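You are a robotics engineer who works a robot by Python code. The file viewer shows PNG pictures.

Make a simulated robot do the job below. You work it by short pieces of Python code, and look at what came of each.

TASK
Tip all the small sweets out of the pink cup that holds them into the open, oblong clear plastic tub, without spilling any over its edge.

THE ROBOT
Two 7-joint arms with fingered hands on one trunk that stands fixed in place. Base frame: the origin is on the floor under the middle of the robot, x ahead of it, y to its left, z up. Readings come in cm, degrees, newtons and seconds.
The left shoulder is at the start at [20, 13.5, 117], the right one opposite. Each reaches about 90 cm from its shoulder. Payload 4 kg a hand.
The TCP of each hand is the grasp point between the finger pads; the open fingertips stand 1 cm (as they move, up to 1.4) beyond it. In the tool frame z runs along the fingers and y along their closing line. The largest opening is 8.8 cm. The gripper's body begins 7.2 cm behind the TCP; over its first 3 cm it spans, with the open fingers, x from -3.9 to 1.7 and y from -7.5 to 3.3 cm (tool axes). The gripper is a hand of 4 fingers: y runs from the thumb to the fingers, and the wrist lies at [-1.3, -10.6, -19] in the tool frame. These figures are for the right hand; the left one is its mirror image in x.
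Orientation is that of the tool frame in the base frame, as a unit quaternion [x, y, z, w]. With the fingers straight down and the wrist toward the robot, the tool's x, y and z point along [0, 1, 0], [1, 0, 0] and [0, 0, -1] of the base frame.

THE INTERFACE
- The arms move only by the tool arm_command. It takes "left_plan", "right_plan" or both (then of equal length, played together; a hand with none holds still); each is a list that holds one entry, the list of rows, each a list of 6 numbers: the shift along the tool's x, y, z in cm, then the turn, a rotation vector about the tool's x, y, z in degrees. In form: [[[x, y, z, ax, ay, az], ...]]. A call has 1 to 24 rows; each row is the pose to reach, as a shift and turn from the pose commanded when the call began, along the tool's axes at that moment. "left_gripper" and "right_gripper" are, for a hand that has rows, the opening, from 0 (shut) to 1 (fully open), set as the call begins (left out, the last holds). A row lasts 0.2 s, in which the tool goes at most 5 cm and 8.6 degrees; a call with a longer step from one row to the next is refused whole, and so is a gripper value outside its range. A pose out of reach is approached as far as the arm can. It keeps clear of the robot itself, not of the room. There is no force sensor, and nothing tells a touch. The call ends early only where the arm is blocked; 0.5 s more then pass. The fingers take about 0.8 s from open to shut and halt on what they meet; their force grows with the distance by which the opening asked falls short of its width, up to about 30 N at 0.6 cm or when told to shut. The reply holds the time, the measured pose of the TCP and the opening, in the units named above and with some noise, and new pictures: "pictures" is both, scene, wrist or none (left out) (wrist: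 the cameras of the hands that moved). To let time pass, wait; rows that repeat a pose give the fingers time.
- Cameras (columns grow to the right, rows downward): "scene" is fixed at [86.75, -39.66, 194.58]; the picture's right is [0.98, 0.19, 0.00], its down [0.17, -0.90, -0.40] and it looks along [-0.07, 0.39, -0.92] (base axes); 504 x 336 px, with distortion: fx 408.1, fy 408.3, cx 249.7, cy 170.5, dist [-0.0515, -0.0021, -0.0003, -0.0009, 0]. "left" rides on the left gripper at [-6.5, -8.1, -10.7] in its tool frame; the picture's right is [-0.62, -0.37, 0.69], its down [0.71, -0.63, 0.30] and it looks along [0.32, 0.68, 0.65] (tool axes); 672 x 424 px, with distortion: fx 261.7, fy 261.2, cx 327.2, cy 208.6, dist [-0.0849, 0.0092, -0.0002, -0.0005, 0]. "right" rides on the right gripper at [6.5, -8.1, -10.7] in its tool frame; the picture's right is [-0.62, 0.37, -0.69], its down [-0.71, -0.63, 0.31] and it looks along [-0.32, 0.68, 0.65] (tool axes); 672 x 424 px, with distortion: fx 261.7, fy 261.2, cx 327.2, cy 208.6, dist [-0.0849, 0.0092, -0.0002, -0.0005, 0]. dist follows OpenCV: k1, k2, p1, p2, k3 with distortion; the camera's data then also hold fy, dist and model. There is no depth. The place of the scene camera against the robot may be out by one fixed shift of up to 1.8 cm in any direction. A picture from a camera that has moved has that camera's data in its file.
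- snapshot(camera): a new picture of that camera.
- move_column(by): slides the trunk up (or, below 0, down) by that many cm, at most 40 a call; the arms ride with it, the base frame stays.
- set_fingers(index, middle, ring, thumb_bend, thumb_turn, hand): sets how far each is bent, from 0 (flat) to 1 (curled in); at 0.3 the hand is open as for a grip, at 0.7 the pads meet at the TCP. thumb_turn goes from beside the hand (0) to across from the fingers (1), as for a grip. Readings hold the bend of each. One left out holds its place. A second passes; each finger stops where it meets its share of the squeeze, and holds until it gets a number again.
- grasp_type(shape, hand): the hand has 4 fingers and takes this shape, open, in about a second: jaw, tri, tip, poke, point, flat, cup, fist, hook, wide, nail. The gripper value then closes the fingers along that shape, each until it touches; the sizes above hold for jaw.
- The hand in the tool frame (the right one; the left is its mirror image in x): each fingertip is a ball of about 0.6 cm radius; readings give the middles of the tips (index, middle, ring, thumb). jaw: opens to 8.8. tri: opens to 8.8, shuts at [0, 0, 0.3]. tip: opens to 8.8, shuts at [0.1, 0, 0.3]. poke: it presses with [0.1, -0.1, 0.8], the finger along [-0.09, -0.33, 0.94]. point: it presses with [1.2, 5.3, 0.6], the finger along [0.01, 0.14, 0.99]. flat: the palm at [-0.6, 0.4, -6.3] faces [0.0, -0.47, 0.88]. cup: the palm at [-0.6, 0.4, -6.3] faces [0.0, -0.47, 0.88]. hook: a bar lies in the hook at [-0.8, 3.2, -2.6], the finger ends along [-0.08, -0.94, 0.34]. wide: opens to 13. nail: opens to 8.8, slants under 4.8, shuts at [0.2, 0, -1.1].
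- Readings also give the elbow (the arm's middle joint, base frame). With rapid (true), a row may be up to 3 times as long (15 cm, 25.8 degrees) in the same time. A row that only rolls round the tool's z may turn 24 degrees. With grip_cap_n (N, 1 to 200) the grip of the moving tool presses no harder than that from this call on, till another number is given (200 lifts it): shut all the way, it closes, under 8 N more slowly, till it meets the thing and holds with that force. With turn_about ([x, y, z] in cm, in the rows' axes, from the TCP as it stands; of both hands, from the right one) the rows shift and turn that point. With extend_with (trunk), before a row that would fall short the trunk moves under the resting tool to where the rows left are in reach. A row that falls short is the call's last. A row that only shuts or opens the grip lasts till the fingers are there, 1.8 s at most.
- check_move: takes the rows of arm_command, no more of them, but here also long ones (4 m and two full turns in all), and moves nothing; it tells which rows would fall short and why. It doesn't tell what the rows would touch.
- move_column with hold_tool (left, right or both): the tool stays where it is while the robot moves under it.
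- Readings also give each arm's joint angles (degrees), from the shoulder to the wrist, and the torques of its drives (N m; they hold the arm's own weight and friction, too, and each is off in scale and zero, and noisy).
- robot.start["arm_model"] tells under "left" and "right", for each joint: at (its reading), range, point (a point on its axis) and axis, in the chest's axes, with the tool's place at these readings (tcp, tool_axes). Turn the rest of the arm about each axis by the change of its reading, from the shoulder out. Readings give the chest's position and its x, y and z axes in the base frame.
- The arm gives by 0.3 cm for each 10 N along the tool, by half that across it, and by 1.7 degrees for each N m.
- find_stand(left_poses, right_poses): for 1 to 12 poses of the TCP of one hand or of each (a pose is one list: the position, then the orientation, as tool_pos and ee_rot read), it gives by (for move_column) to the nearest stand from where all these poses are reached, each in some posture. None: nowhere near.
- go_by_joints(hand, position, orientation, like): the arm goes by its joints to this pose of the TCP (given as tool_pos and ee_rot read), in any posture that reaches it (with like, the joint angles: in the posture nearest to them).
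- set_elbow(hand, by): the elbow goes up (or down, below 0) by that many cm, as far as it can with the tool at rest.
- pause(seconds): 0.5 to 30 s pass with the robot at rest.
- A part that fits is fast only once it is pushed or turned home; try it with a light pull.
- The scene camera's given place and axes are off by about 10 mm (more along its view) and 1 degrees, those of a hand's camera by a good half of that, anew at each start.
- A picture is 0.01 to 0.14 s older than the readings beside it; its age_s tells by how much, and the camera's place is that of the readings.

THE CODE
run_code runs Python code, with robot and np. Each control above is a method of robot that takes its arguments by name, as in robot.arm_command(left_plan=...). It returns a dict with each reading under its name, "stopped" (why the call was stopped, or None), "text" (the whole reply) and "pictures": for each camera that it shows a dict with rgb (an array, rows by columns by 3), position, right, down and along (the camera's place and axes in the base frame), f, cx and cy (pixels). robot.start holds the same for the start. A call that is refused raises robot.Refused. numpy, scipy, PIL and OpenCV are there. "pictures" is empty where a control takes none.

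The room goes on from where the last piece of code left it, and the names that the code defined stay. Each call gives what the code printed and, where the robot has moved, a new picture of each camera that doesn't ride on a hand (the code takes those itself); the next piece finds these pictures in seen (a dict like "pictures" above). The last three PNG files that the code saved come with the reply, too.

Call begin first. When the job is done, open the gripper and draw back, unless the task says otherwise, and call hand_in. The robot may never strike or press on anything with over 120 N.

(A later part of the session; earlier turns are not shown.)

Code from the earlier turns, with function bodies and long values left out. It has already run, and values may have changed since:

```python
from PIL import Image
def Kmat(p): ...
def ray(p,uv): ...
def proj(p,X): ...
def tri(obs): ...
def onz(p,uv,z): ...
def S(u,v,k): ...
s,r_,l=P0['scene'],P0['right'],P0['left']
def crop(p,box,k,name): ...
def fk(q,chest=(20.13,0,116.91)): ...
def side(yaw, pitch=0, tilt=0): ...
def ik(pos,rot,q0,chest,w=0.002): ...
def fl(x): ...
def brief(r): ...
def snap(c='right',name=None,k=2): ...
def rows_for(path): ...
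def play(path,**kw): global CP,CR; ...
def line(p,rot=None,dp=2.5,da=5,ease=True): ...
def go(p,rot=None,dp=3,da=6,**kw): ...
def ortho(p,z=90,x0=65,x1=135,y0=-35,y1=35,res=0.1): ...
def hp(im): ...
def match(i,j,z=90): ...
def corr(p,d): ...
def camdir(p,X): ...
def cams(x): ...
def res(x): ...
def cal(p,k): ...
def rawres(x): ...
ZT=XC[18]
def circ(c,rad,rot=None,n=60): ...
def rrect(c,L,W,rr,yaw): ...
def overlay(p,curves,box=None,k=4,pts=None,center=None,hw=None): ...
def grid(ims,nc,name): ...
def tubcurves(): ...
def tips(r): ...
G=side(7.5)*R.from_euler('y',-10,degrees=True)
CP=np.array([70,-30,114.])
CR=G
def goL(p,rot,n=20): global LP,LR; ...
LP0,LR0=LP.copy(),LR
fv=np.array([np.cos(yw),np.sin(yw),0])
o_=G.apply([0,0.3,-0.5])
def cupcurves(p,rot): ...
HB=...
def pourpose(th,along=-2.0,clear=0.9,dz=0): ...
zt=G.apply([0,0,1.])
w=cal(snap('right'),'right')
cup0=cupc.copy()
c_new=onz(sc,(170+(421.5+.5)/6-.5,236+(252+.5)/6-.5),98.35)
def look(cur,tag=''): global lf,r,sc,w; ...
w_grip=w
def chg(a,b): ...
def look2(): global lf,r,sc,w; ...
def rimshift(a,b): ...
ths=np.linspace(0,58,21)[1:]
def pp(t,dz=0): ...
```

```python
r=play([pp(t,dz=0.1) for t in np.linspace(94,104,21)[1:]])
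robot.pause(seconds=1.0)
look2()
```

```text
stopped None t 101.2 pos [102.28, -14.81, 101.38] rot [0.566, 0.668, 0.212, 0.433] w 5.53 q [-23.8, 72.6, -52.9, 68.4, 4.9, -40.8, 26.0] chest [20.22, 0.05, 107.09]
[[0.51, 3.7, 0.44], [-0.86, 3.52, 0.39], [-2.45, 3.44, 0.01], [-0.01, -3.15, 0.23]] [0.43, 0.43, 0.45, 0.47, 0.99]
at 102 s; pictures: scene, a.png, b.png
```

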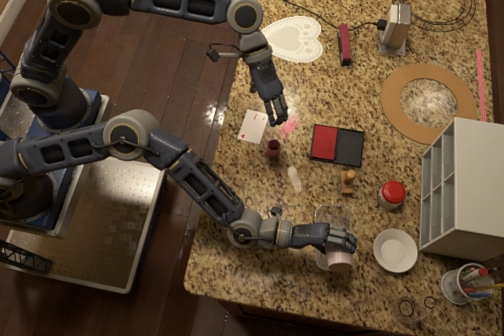

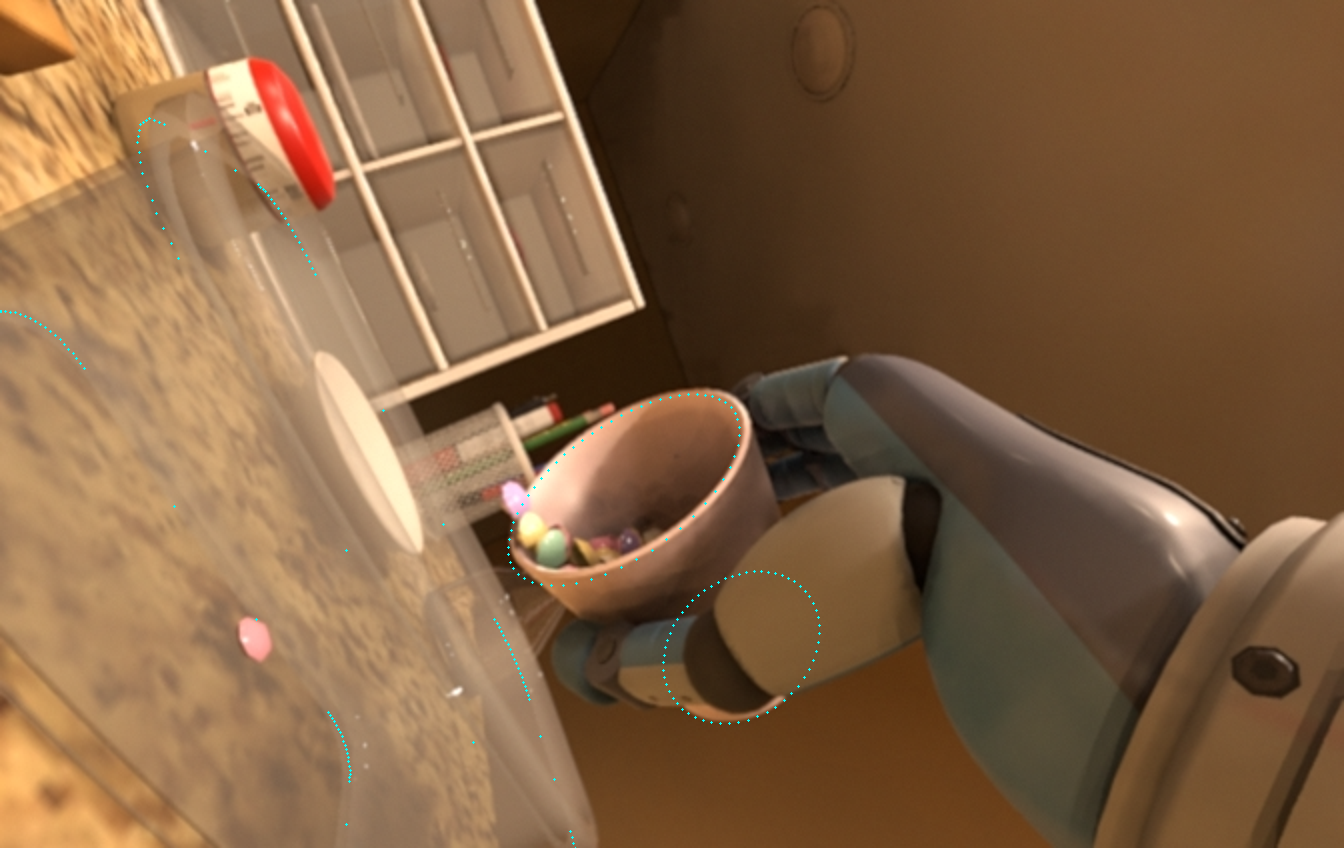

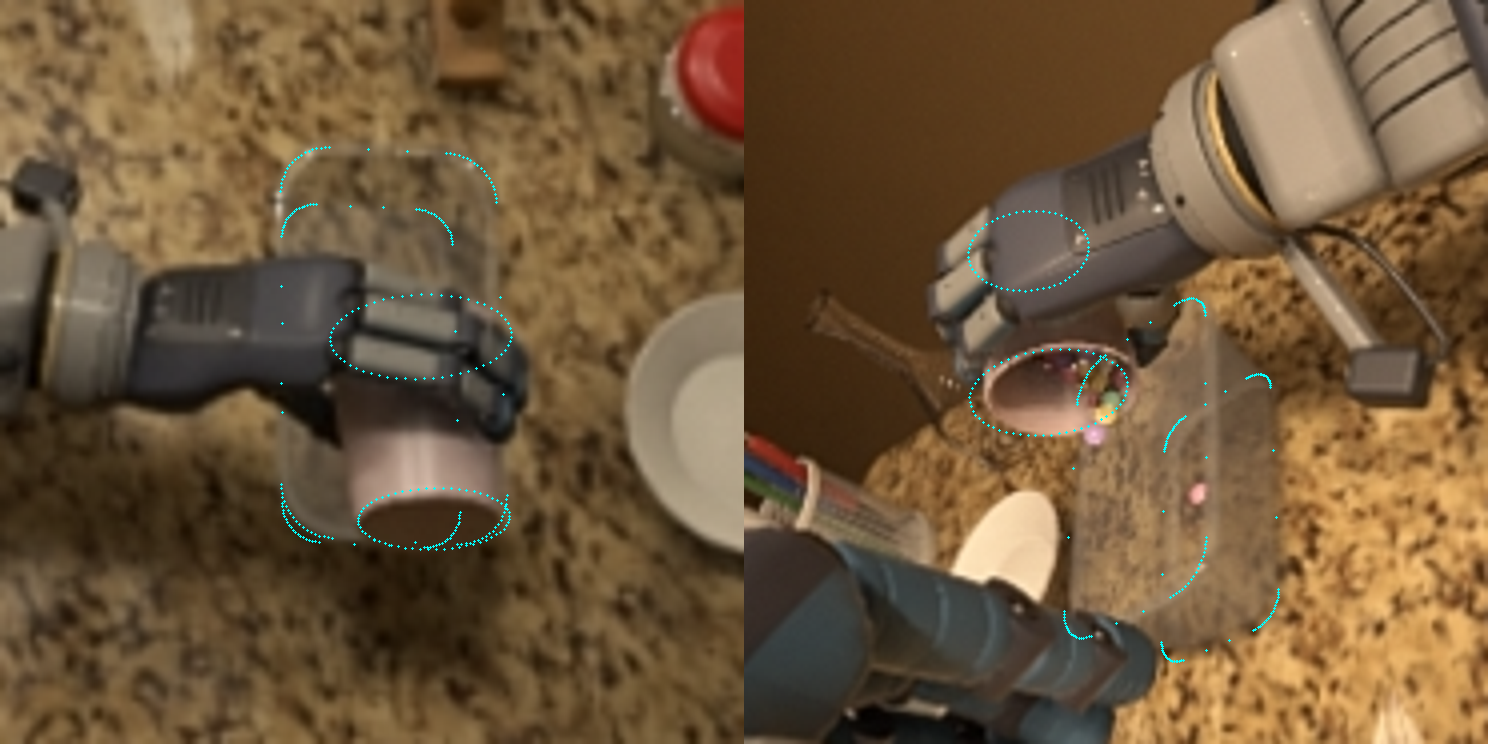

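```python
r=play([pp(t,dz=0.1) for t in np.linspace(104,115,23)[1:]])
robot.pause(seconds=1.0)
look2();print(w['position'])
```

```text
stopped None t 112.4 pos [102.25, -14.15, 101.27] rot [0.519, 0.681, 0.156, 0.493] w 5.53 q [-26.7, 75.7, -58.5, 68.6, 8.2, -41.6, 18.8] chest [20.23, 0.07, 106.83]
[[0.51, 3.7, 0.44], [-0.86, 3.52, 0.39], [-2.45, 3.44, 0.01], [-0.01, -3.15, 0.23]] [0.43, 0.43, 0.45, 0.47, 0.99]
[89.25 -8.35 97.09]
at 112 s; pictures: scene, a.png, b.png
```

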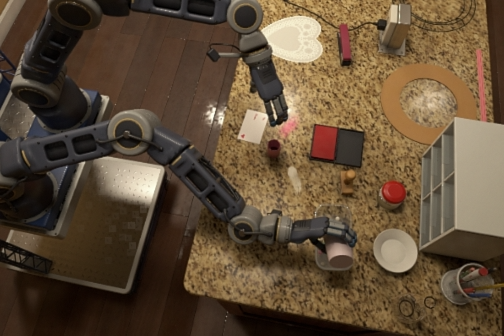

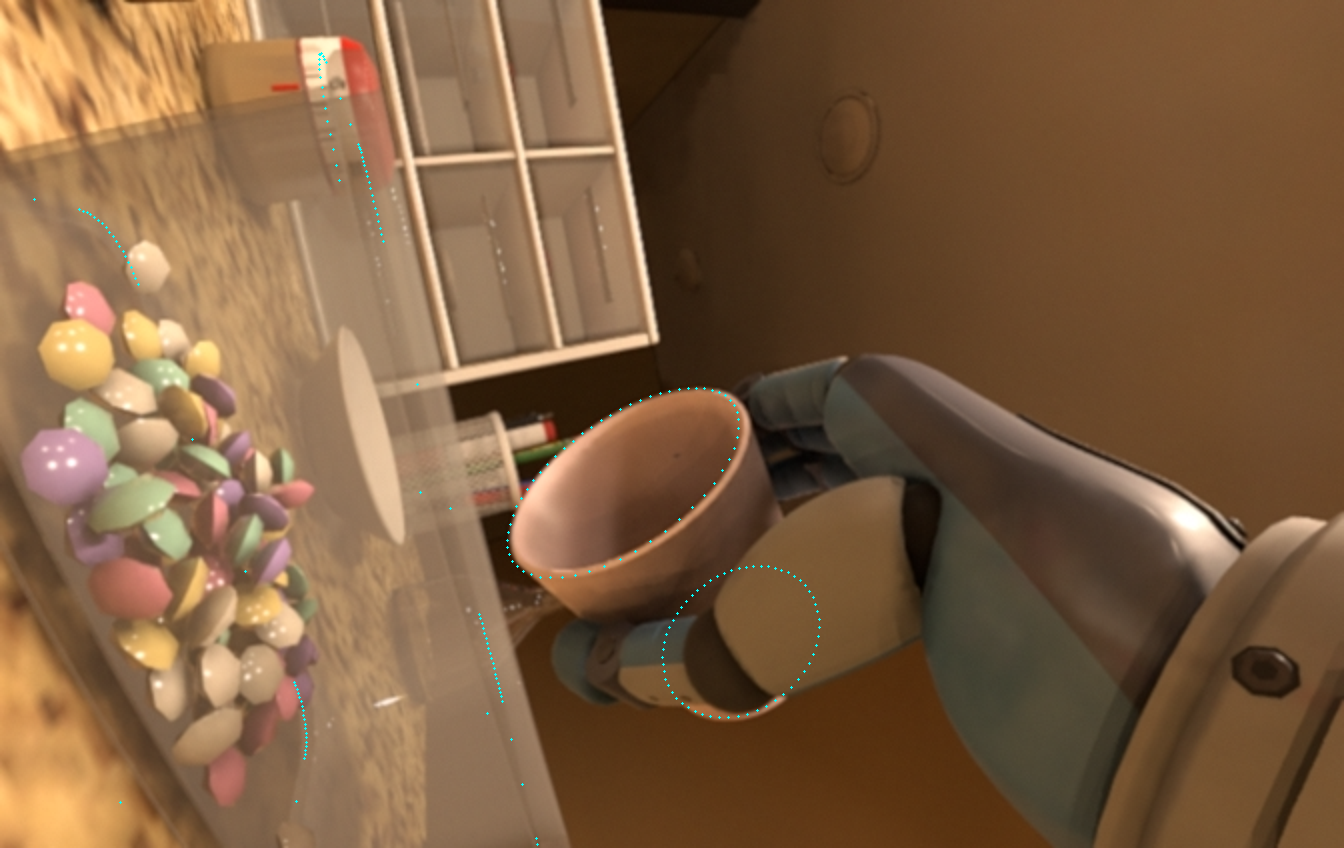

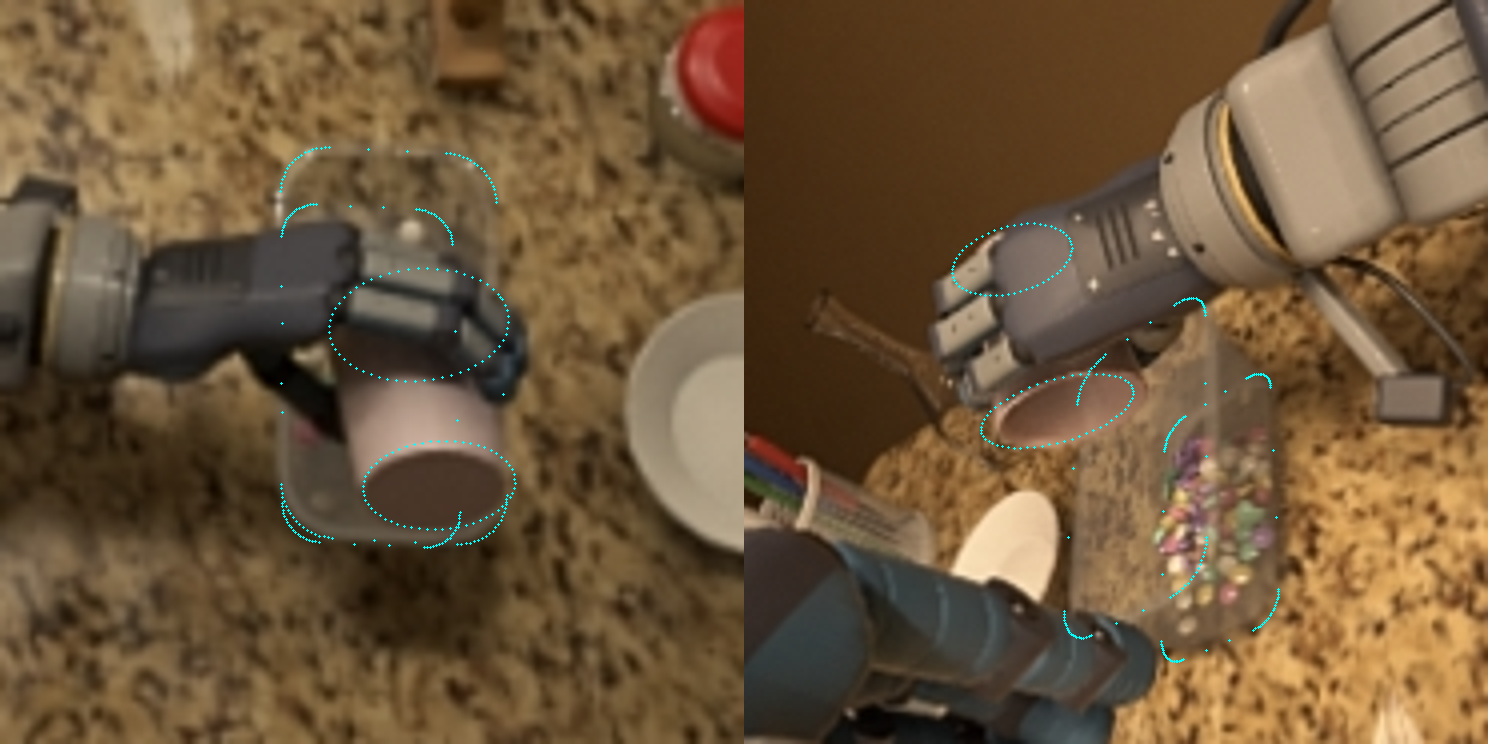

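```python
r=play([pp(t,dz=0.1+1.2*(t-115)/17) for t in np.linspace(115,132,15)[1:]]);brief(r)
robot.pause(seconds=1.5)
snap('right','c.png')
r=play([pp(t,dz=1.3+0.7*(132-t)/132) for t in np.linspace(132,45,21)[1:]])
lf45=cal(snap('left'),'left')
r=play([pp(t,dz=1.3+0.7*(132-t)/132) for t in np.linspace(45,0,11)[1:]])
look2()
```

```text
stopped None t 115.5 pos [101.91, -12.93, 102.5] rot [0.436, 0.687, 0.066, 0.578] w 5.53 q [-30.6, 78.9, -65.6, 69.7, 11.3, -42.5, 7.0] chest [20.23, 0.07, 106.83]
stopped None t 124.5 pos [102.31, -15.91, 104.65] rot [0.712, 0.288, 0.593, -0.243] w 5.54 q [7.7, 60.1, 0.3, 63.5, -30.8, -28.6, 109.2] chest [20.23, 0.05, 106.81]
[[0.5, 3.66, 0.31], [-0.86, 3.52, 0.39], [-2.45, 3.44, 0.01], [-0.05, -3.2, 0.35]] [0.43, 0.43, 0.45, 0.47, 0.99]
at 124 s; pictures: scene, c.png, a.png, b.png
```

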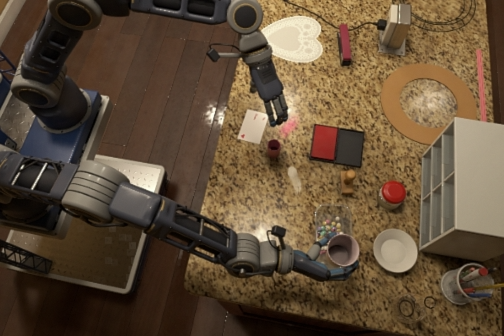

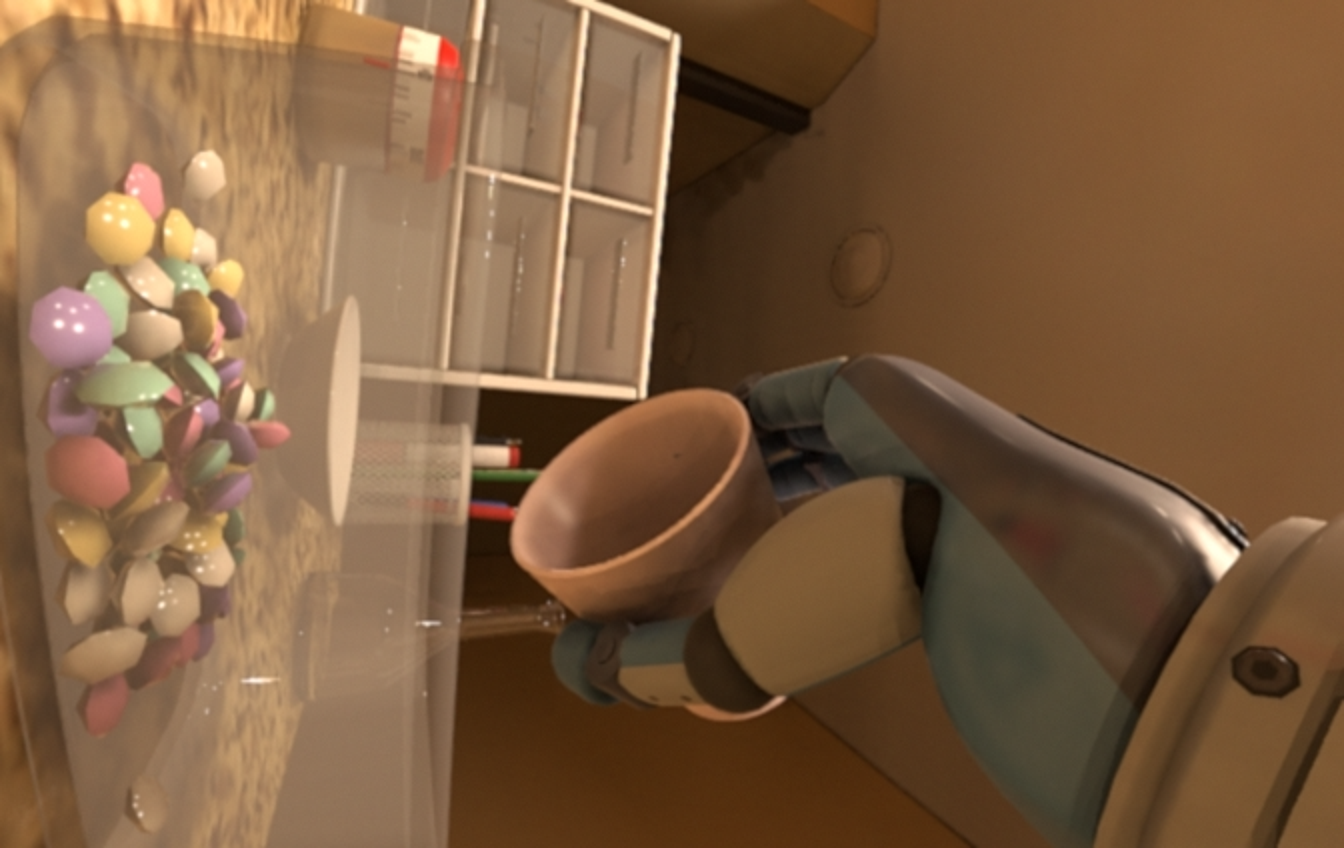

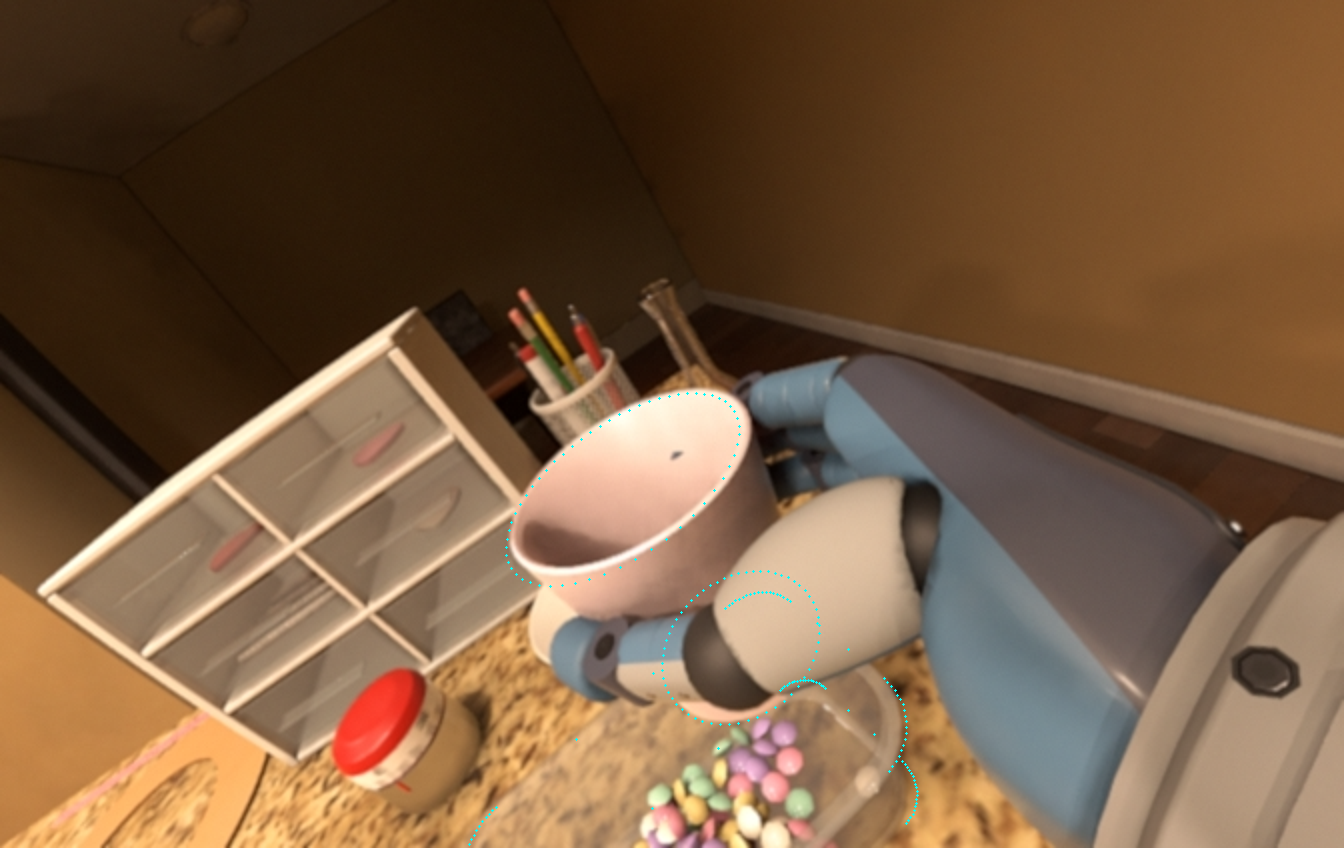

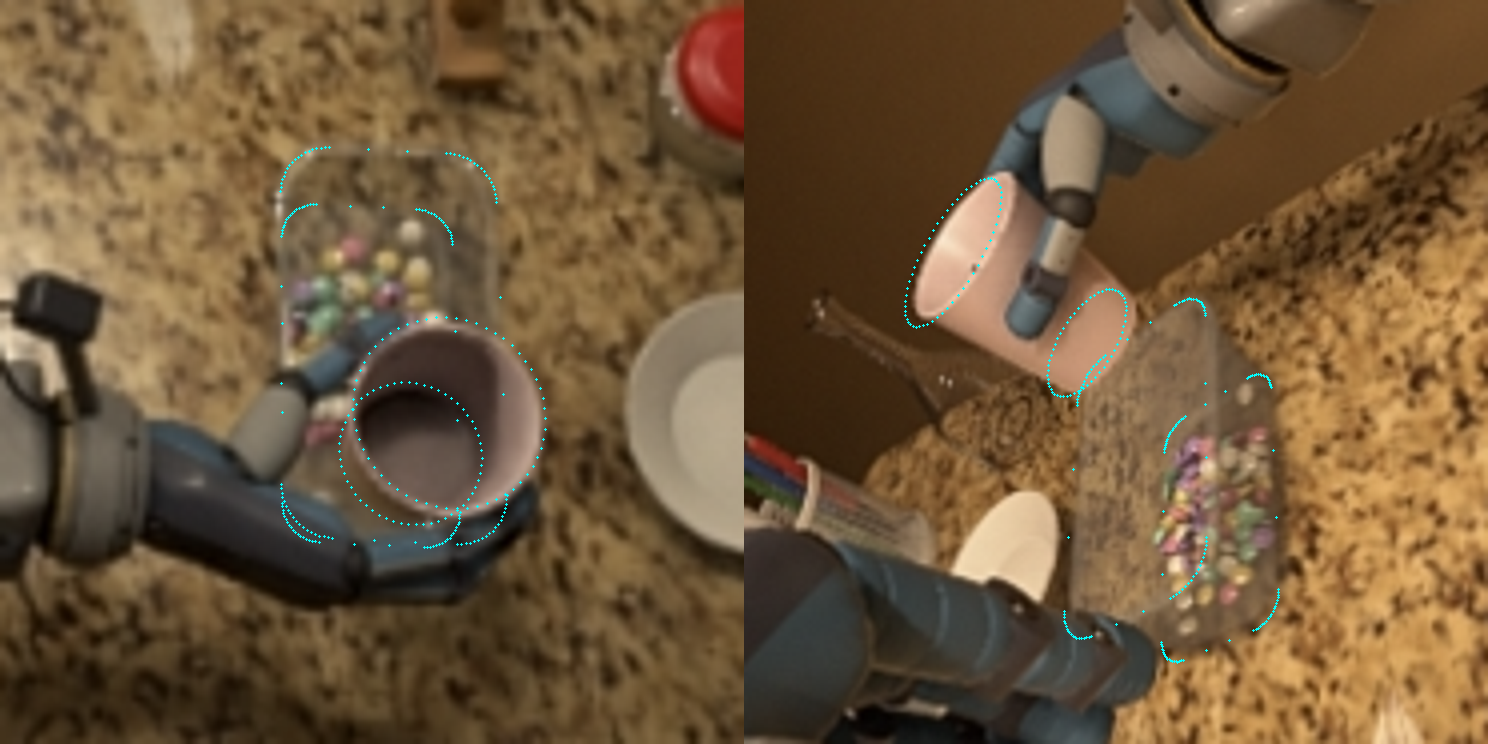

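```python
cput=(cup0+c_new)/2;cput[1]=-24.7
PP=np.array([cput[0]-o_[0],cput[1]-o_[1],95.9]);print(cput,PP)
go([PP[0],PP[1],104.5],G,dp=2)
go(PP+[0,0,1.2],G,dp=1.2)
wa=snap('right')
go(PP,G,dp=0.3)
look(cupcurves(CP,CR));print(rimshift(wa,w),rimshift(w_grip,w));brief(r)
```

```text
[ 84.15 -24.7   98.35] [ 84.29 -24.14  95.9 ]
stopped None t 127.8 pos [84.26, -24.05, 104.53] rot [0.712, 0.288, 0.593, -0.243] w 5.41 q [18.7, 40.3, -2.6, 108.0, -34.2, -55.2, 102.8] chest [20.22, 0.04, 106.88]
stopped None t 130.0 pos [84.26, -24.13, 97.14] rot [0.712, 0.288, 0.593, -0.243] w 5.42 q [18.3, 50.3, -3.2, 106.4, -31.1, -62.5, 98.0] chest [20.2, -0.08, 106.85]
stopped None t 131.8 pos [84.27, -24.19, 95.97] rot [0.711, 0.289, 0.593, -0.243] w 5.43 q [18.3, 51.8, -3.1, 105.9, -30.7, -63.5, 97.3] chest [20.19, -0.08, 106.86]
[[-1.25  0.5   0.97]
 [-2.5  -1.5   0.99]] [[ 0.75 -1.25  0.99]
 [ 2.25 -0.25  0.99]]
stopped None t 132.3 pos [84.27, -24.19, 95.96] rot [0.711, 0.289, 0.593, -0.243] w 5.45 q [18.3, 51.8, -3.1, 105.9, -30.7, -63.5, 97.2] chest [20.19, -0.07, 106.86]
at 132 s; pictures: scene, a.png, b.png
```

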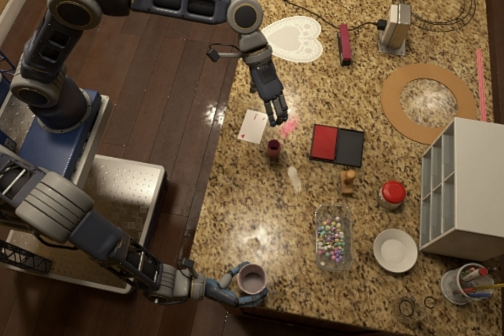

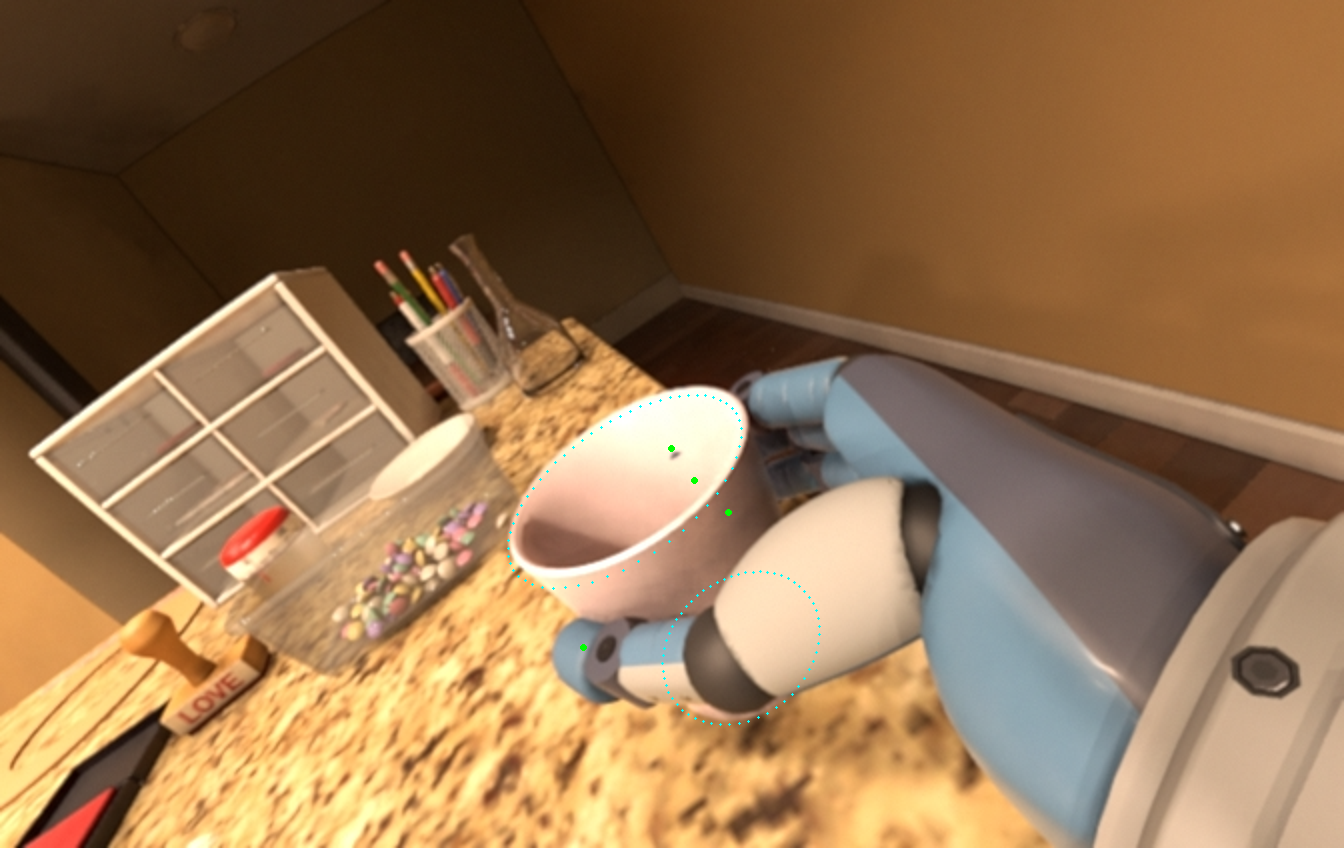

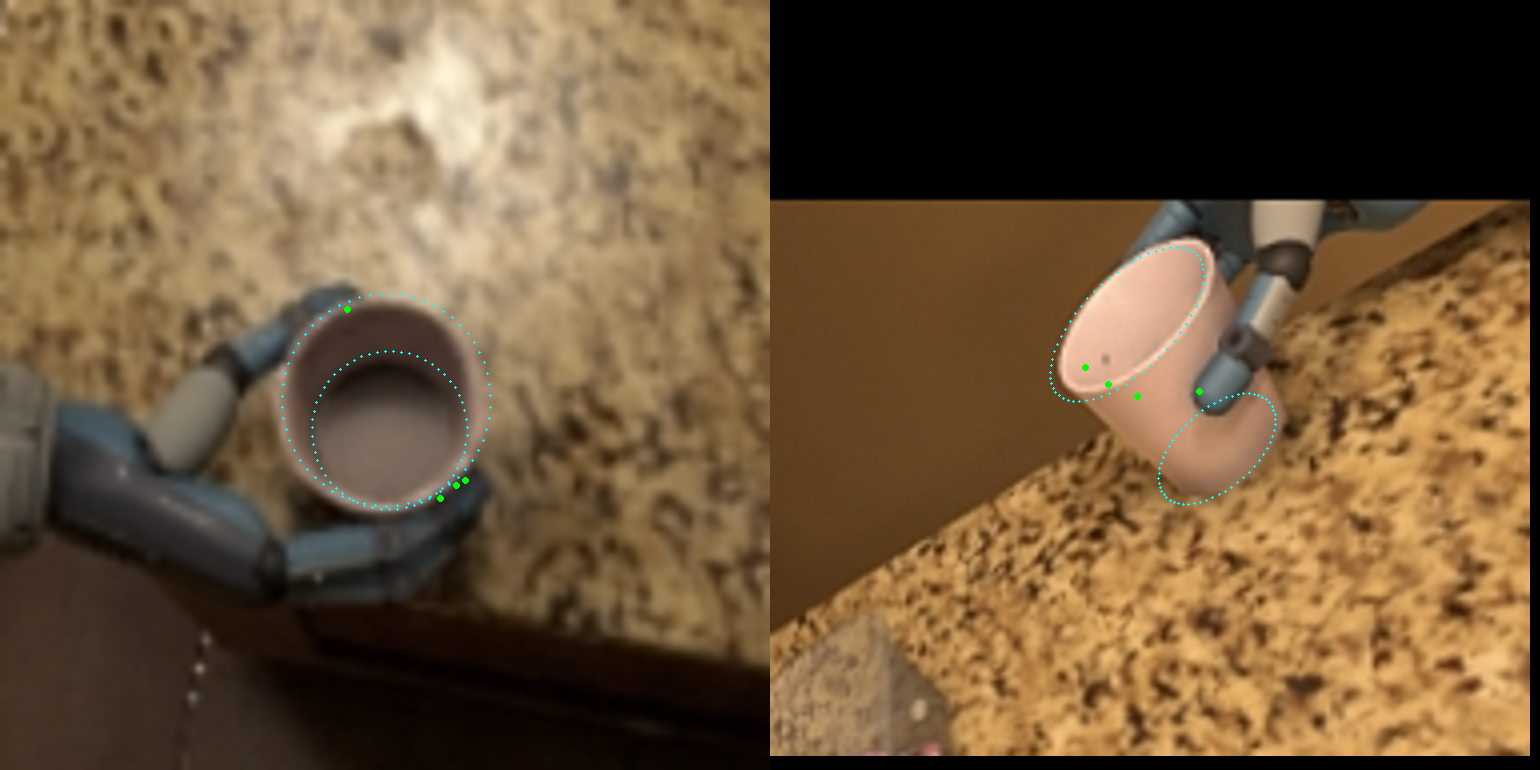

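```python
go(PP-[0,0,0.1],G,dp=0.2)
for g in (0.74,0.86,1.0):
    r=play([(CP,CR)]*3,right_gripper=g);print(r['right_gripper_width'],r['right_fingertips'])
cur=[circ(cput,3.38),circ([cput[0],cput[1],ZT],2.7)]
look(cur)
```

```text
stopped None t 132.5 pos [84.27, -24.19, 95.96] rot [0.711, 0.289, 0.593, -0.243] w 5.45 q [18.3, 51.8, -3.1, 105.9, -30.7, -63.4, 97.2] chest [20.19, -0.08, 106.86]
6.5 [[0.48, 3.9, 0.29], [-0.9, 3.94, 0.37], [-2.34, 3.93, -0.07], [-0.03, -3.91, 0.3]]
7.49 [[0.45, 4.47, 0.23], [-0.92, 4.45, 0.32], [-2.31, 4.4, 0.09], [0.11, -4.36, 0.26]]
8.37 [[0.48, 4.94, 0.22], [-0.86, 5.02, 0.31], [-2.31, 5.07, -0.04], [-0.05, -5.04, 0.11]]
at 141 s; pictures: scene, a.png, b.png
```

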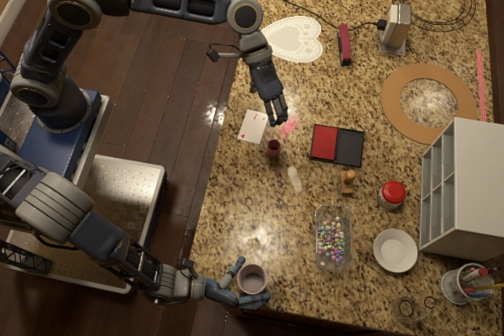

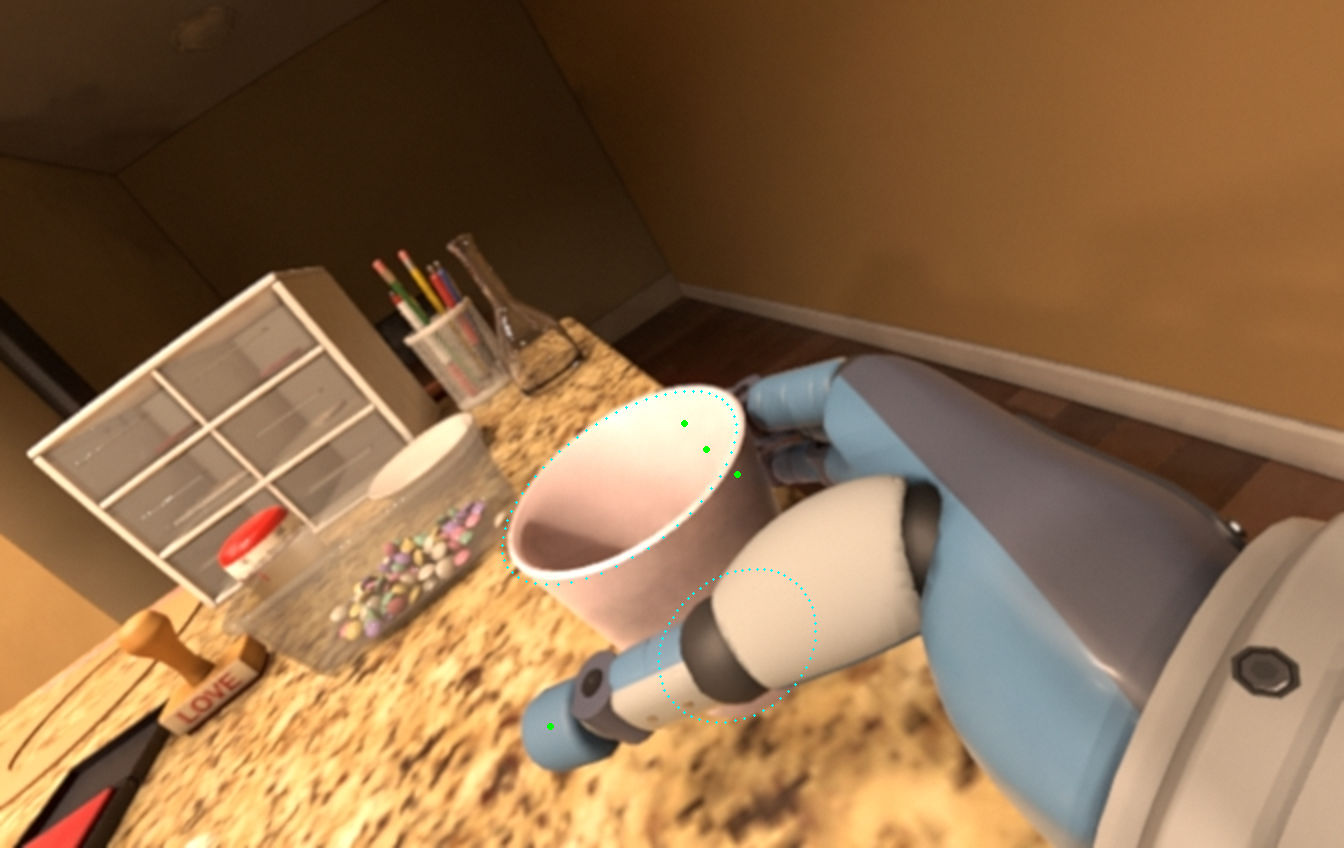

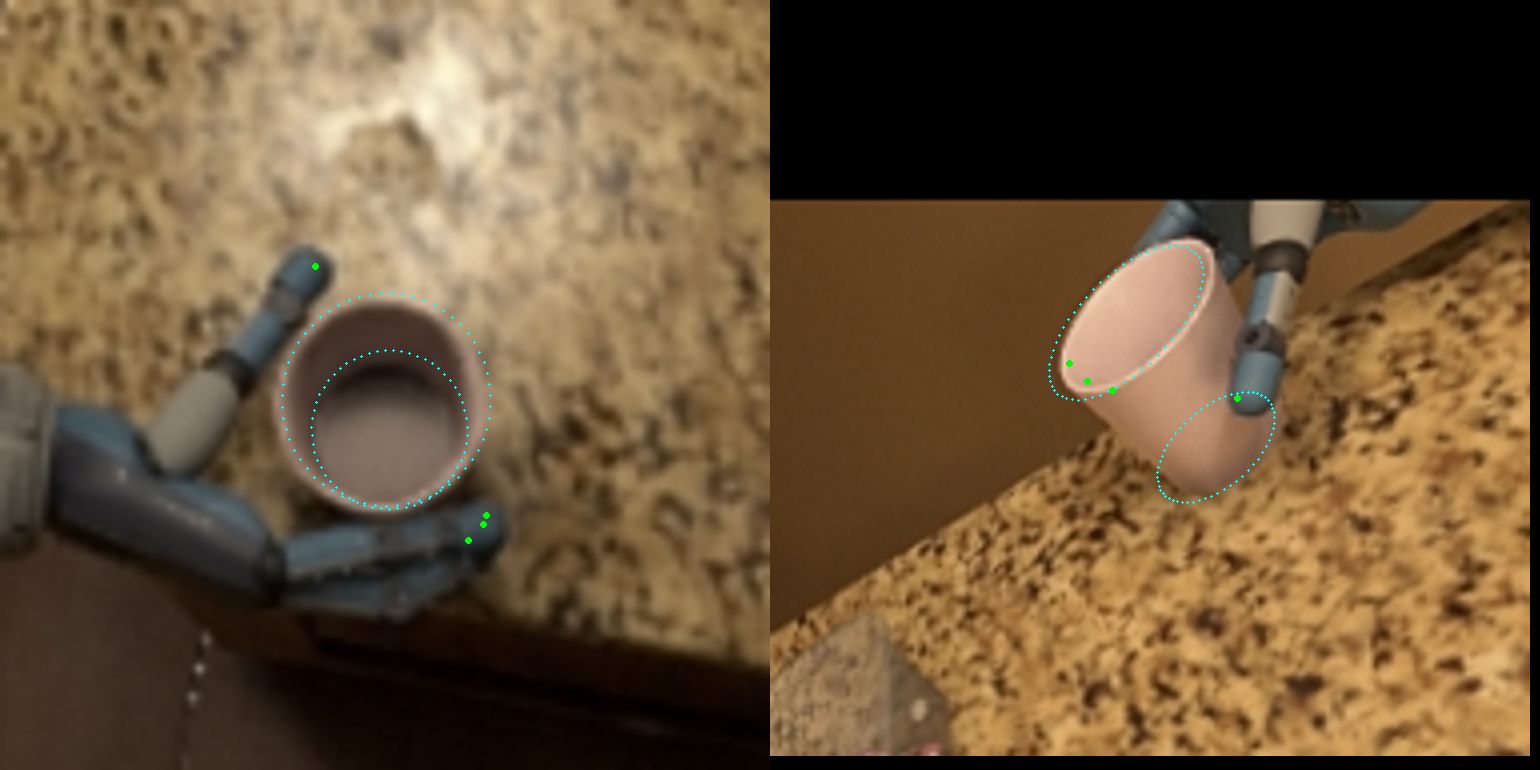

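```python
go(PP-9*zt,G,dp=1.2)
go([76,-29,112],G,dp=2.5)
go([86,-20,114],side(10,14),dp=2.5);robot.pause(seconds=0.5)
F1=snap('right','a.png')
go([64,-30,116],G,dp=3)
goL(LP0+[0,2,0],LR0,n=20)
robot.pause(seconds=2)
sc=cal(snap('scene'),'scene')
crop(sc,(200,150,440,336),6,'b.png')
d=np.abs(sc['rgb'].astype(int)-s['rgb'].astype(int)).max(2)
Image.fromarray(np.clip(d*4,0,255).astype('u1')).convert('RGB').resize((1260,840)).save('c.png')
```

```text
stopped None t 143.6 pos [78.02, -30.32, 97.58] rot [0.711, 0.288, 0.593, -0.243] w 8.37 q [25.7, 47.4, -7.0, 113.2, -40.6, -69.7, 100.7] chest [20.12, 0.02, 106.89]
stopped None t 145.8 pos [75.94, -29.04, 112.08] rot [0.712, 0.288, 0.593, -0.243] w 8.37 q [24.6, 25.9, -8.1, 118.2, -48.2, -57.3, 112.9] chest [20.12, 0.07, 106.9]
stopped None t 148.1 pos [86.03, -19.95, 114.22] rot [0.728, 0.258, 0.56, -0.299] w 8.37 q [15.5, 29.2, -0.6, 102.2, -46.8, -35.4, 124.6] chest [20.13, 0.07, 106.9]
stopped None t 151.4 pos [63.74, -29.89, 116.08] rot [0.708, 0.292, 0.595, -0.242] w 8.37 q [34.3, 10.4, -10.6, 133.9, -61.1, -63.4, 116.0] chest [20.11, 0.07, 106.91]
None [51.26, 12.66, 118.48] [7.7, -24.3, 4.3, 127.7, 5.8, 39.8, -6.4] [20.08, -0.01, 107.05]
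at 158 s; pictures: scene, a.png, b.png, c.png
```

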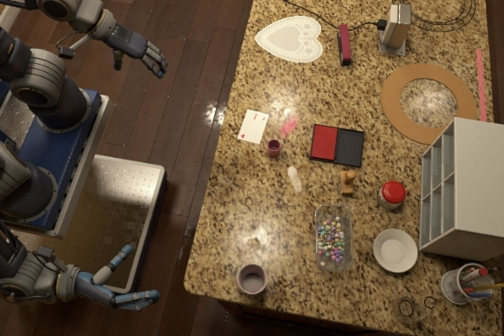

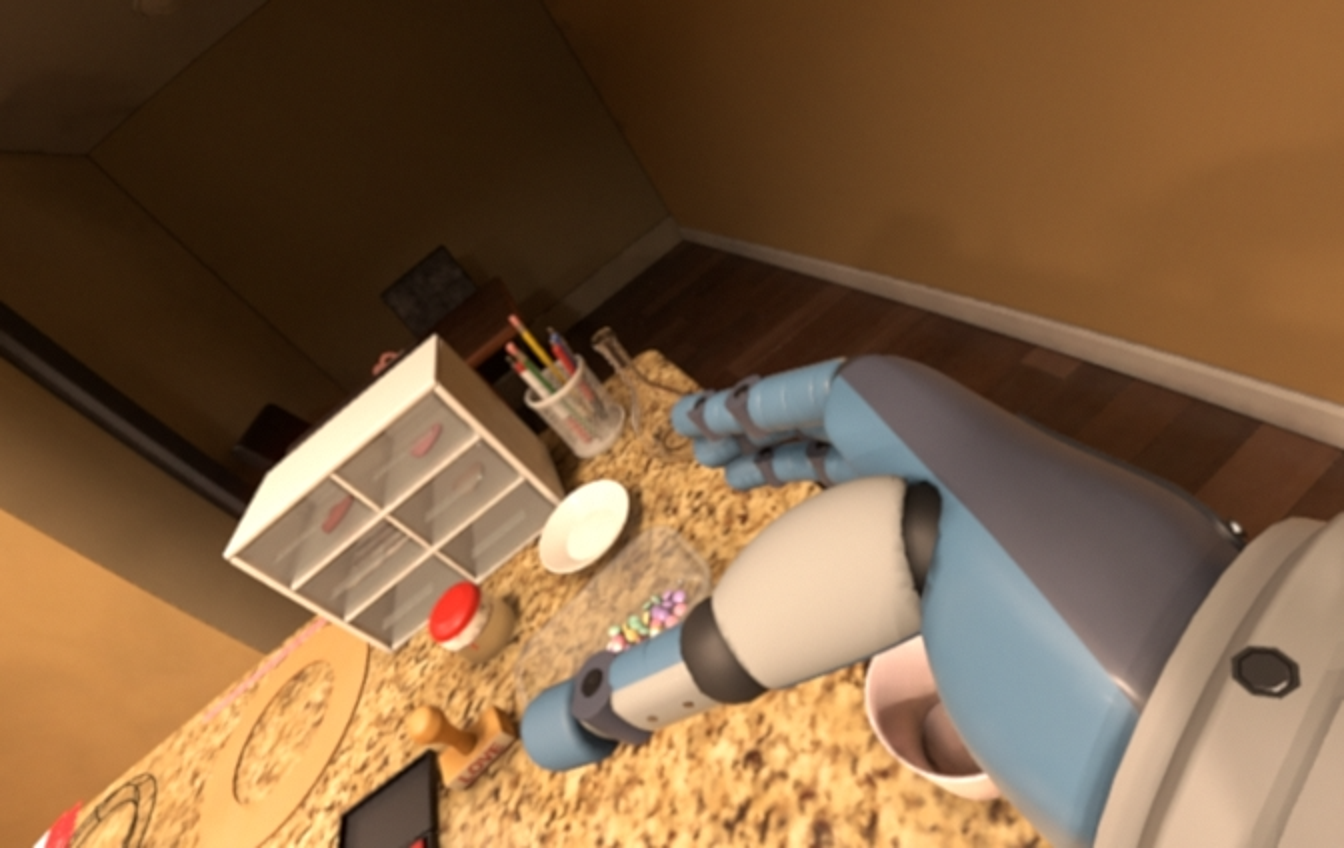

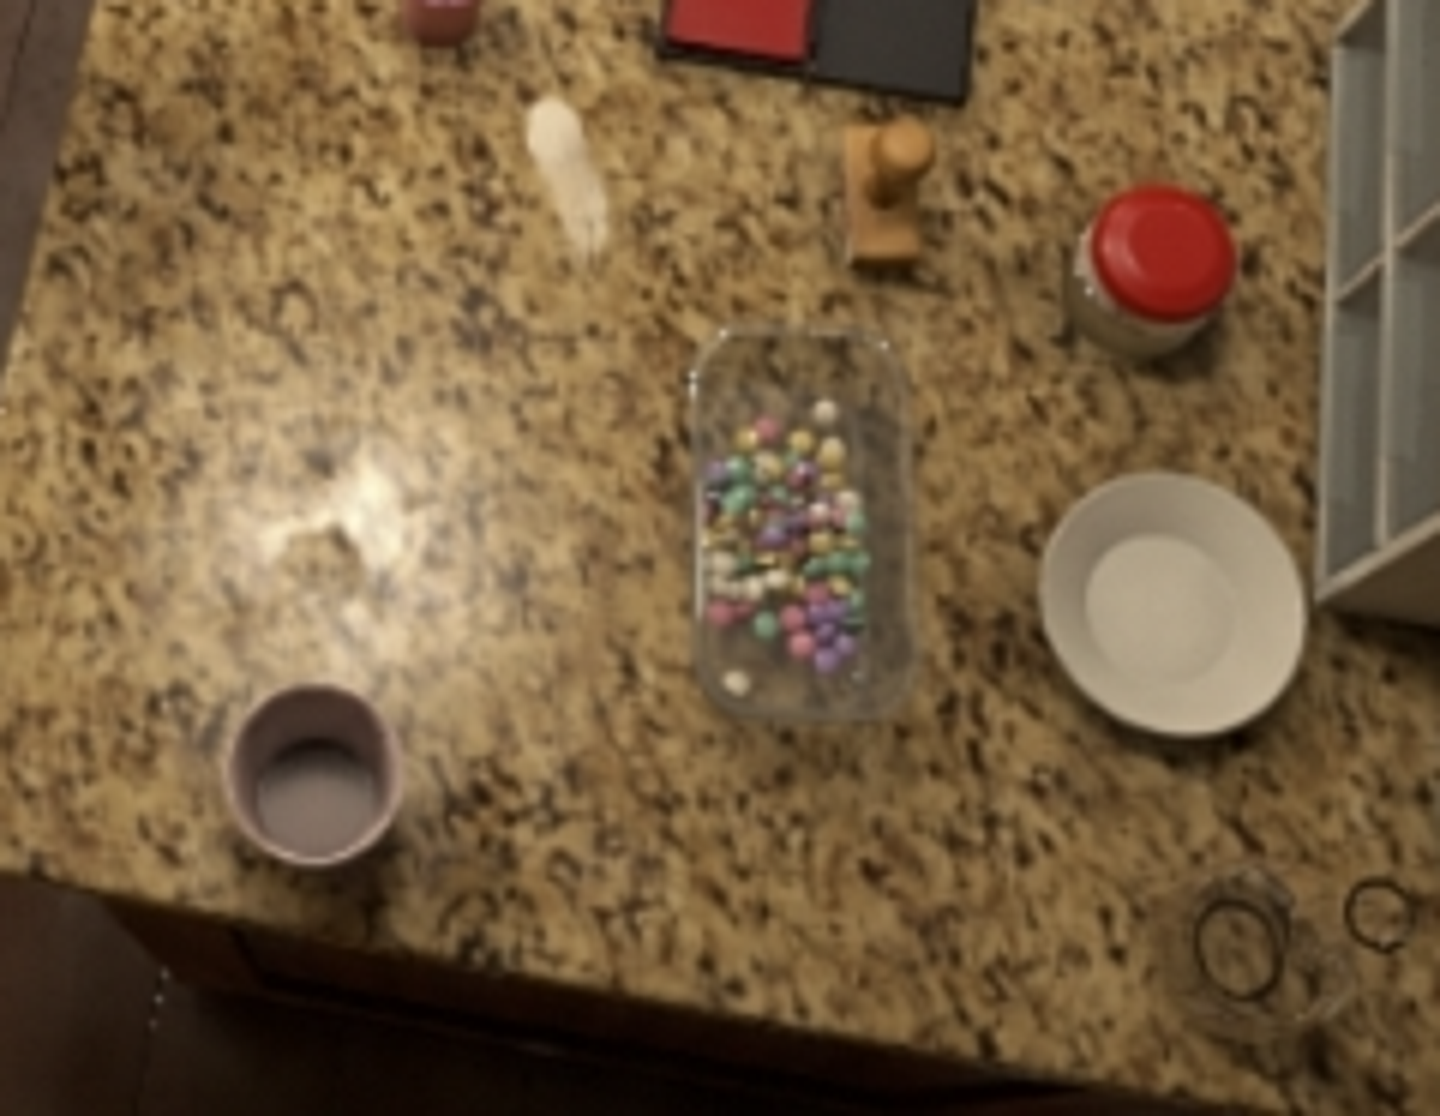

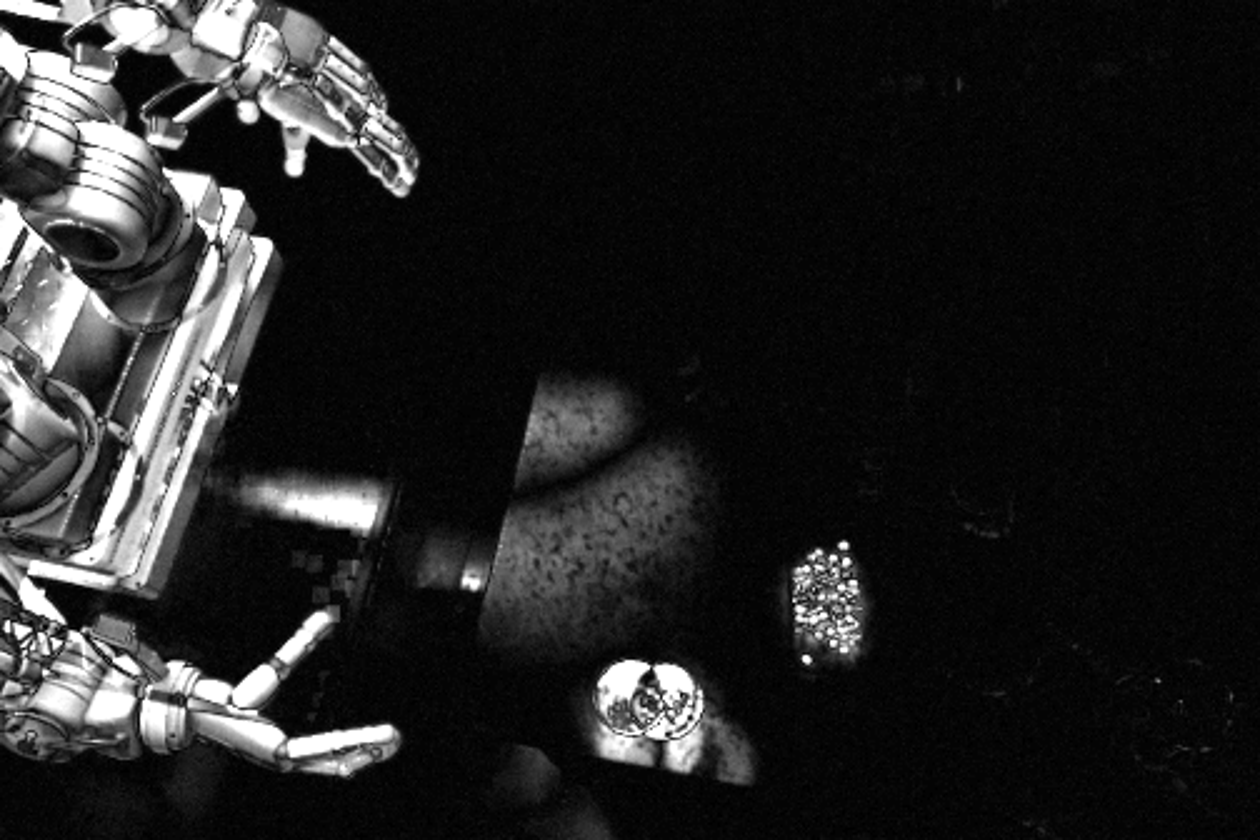

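Request:
hand_in()

```text
Handed in.
```

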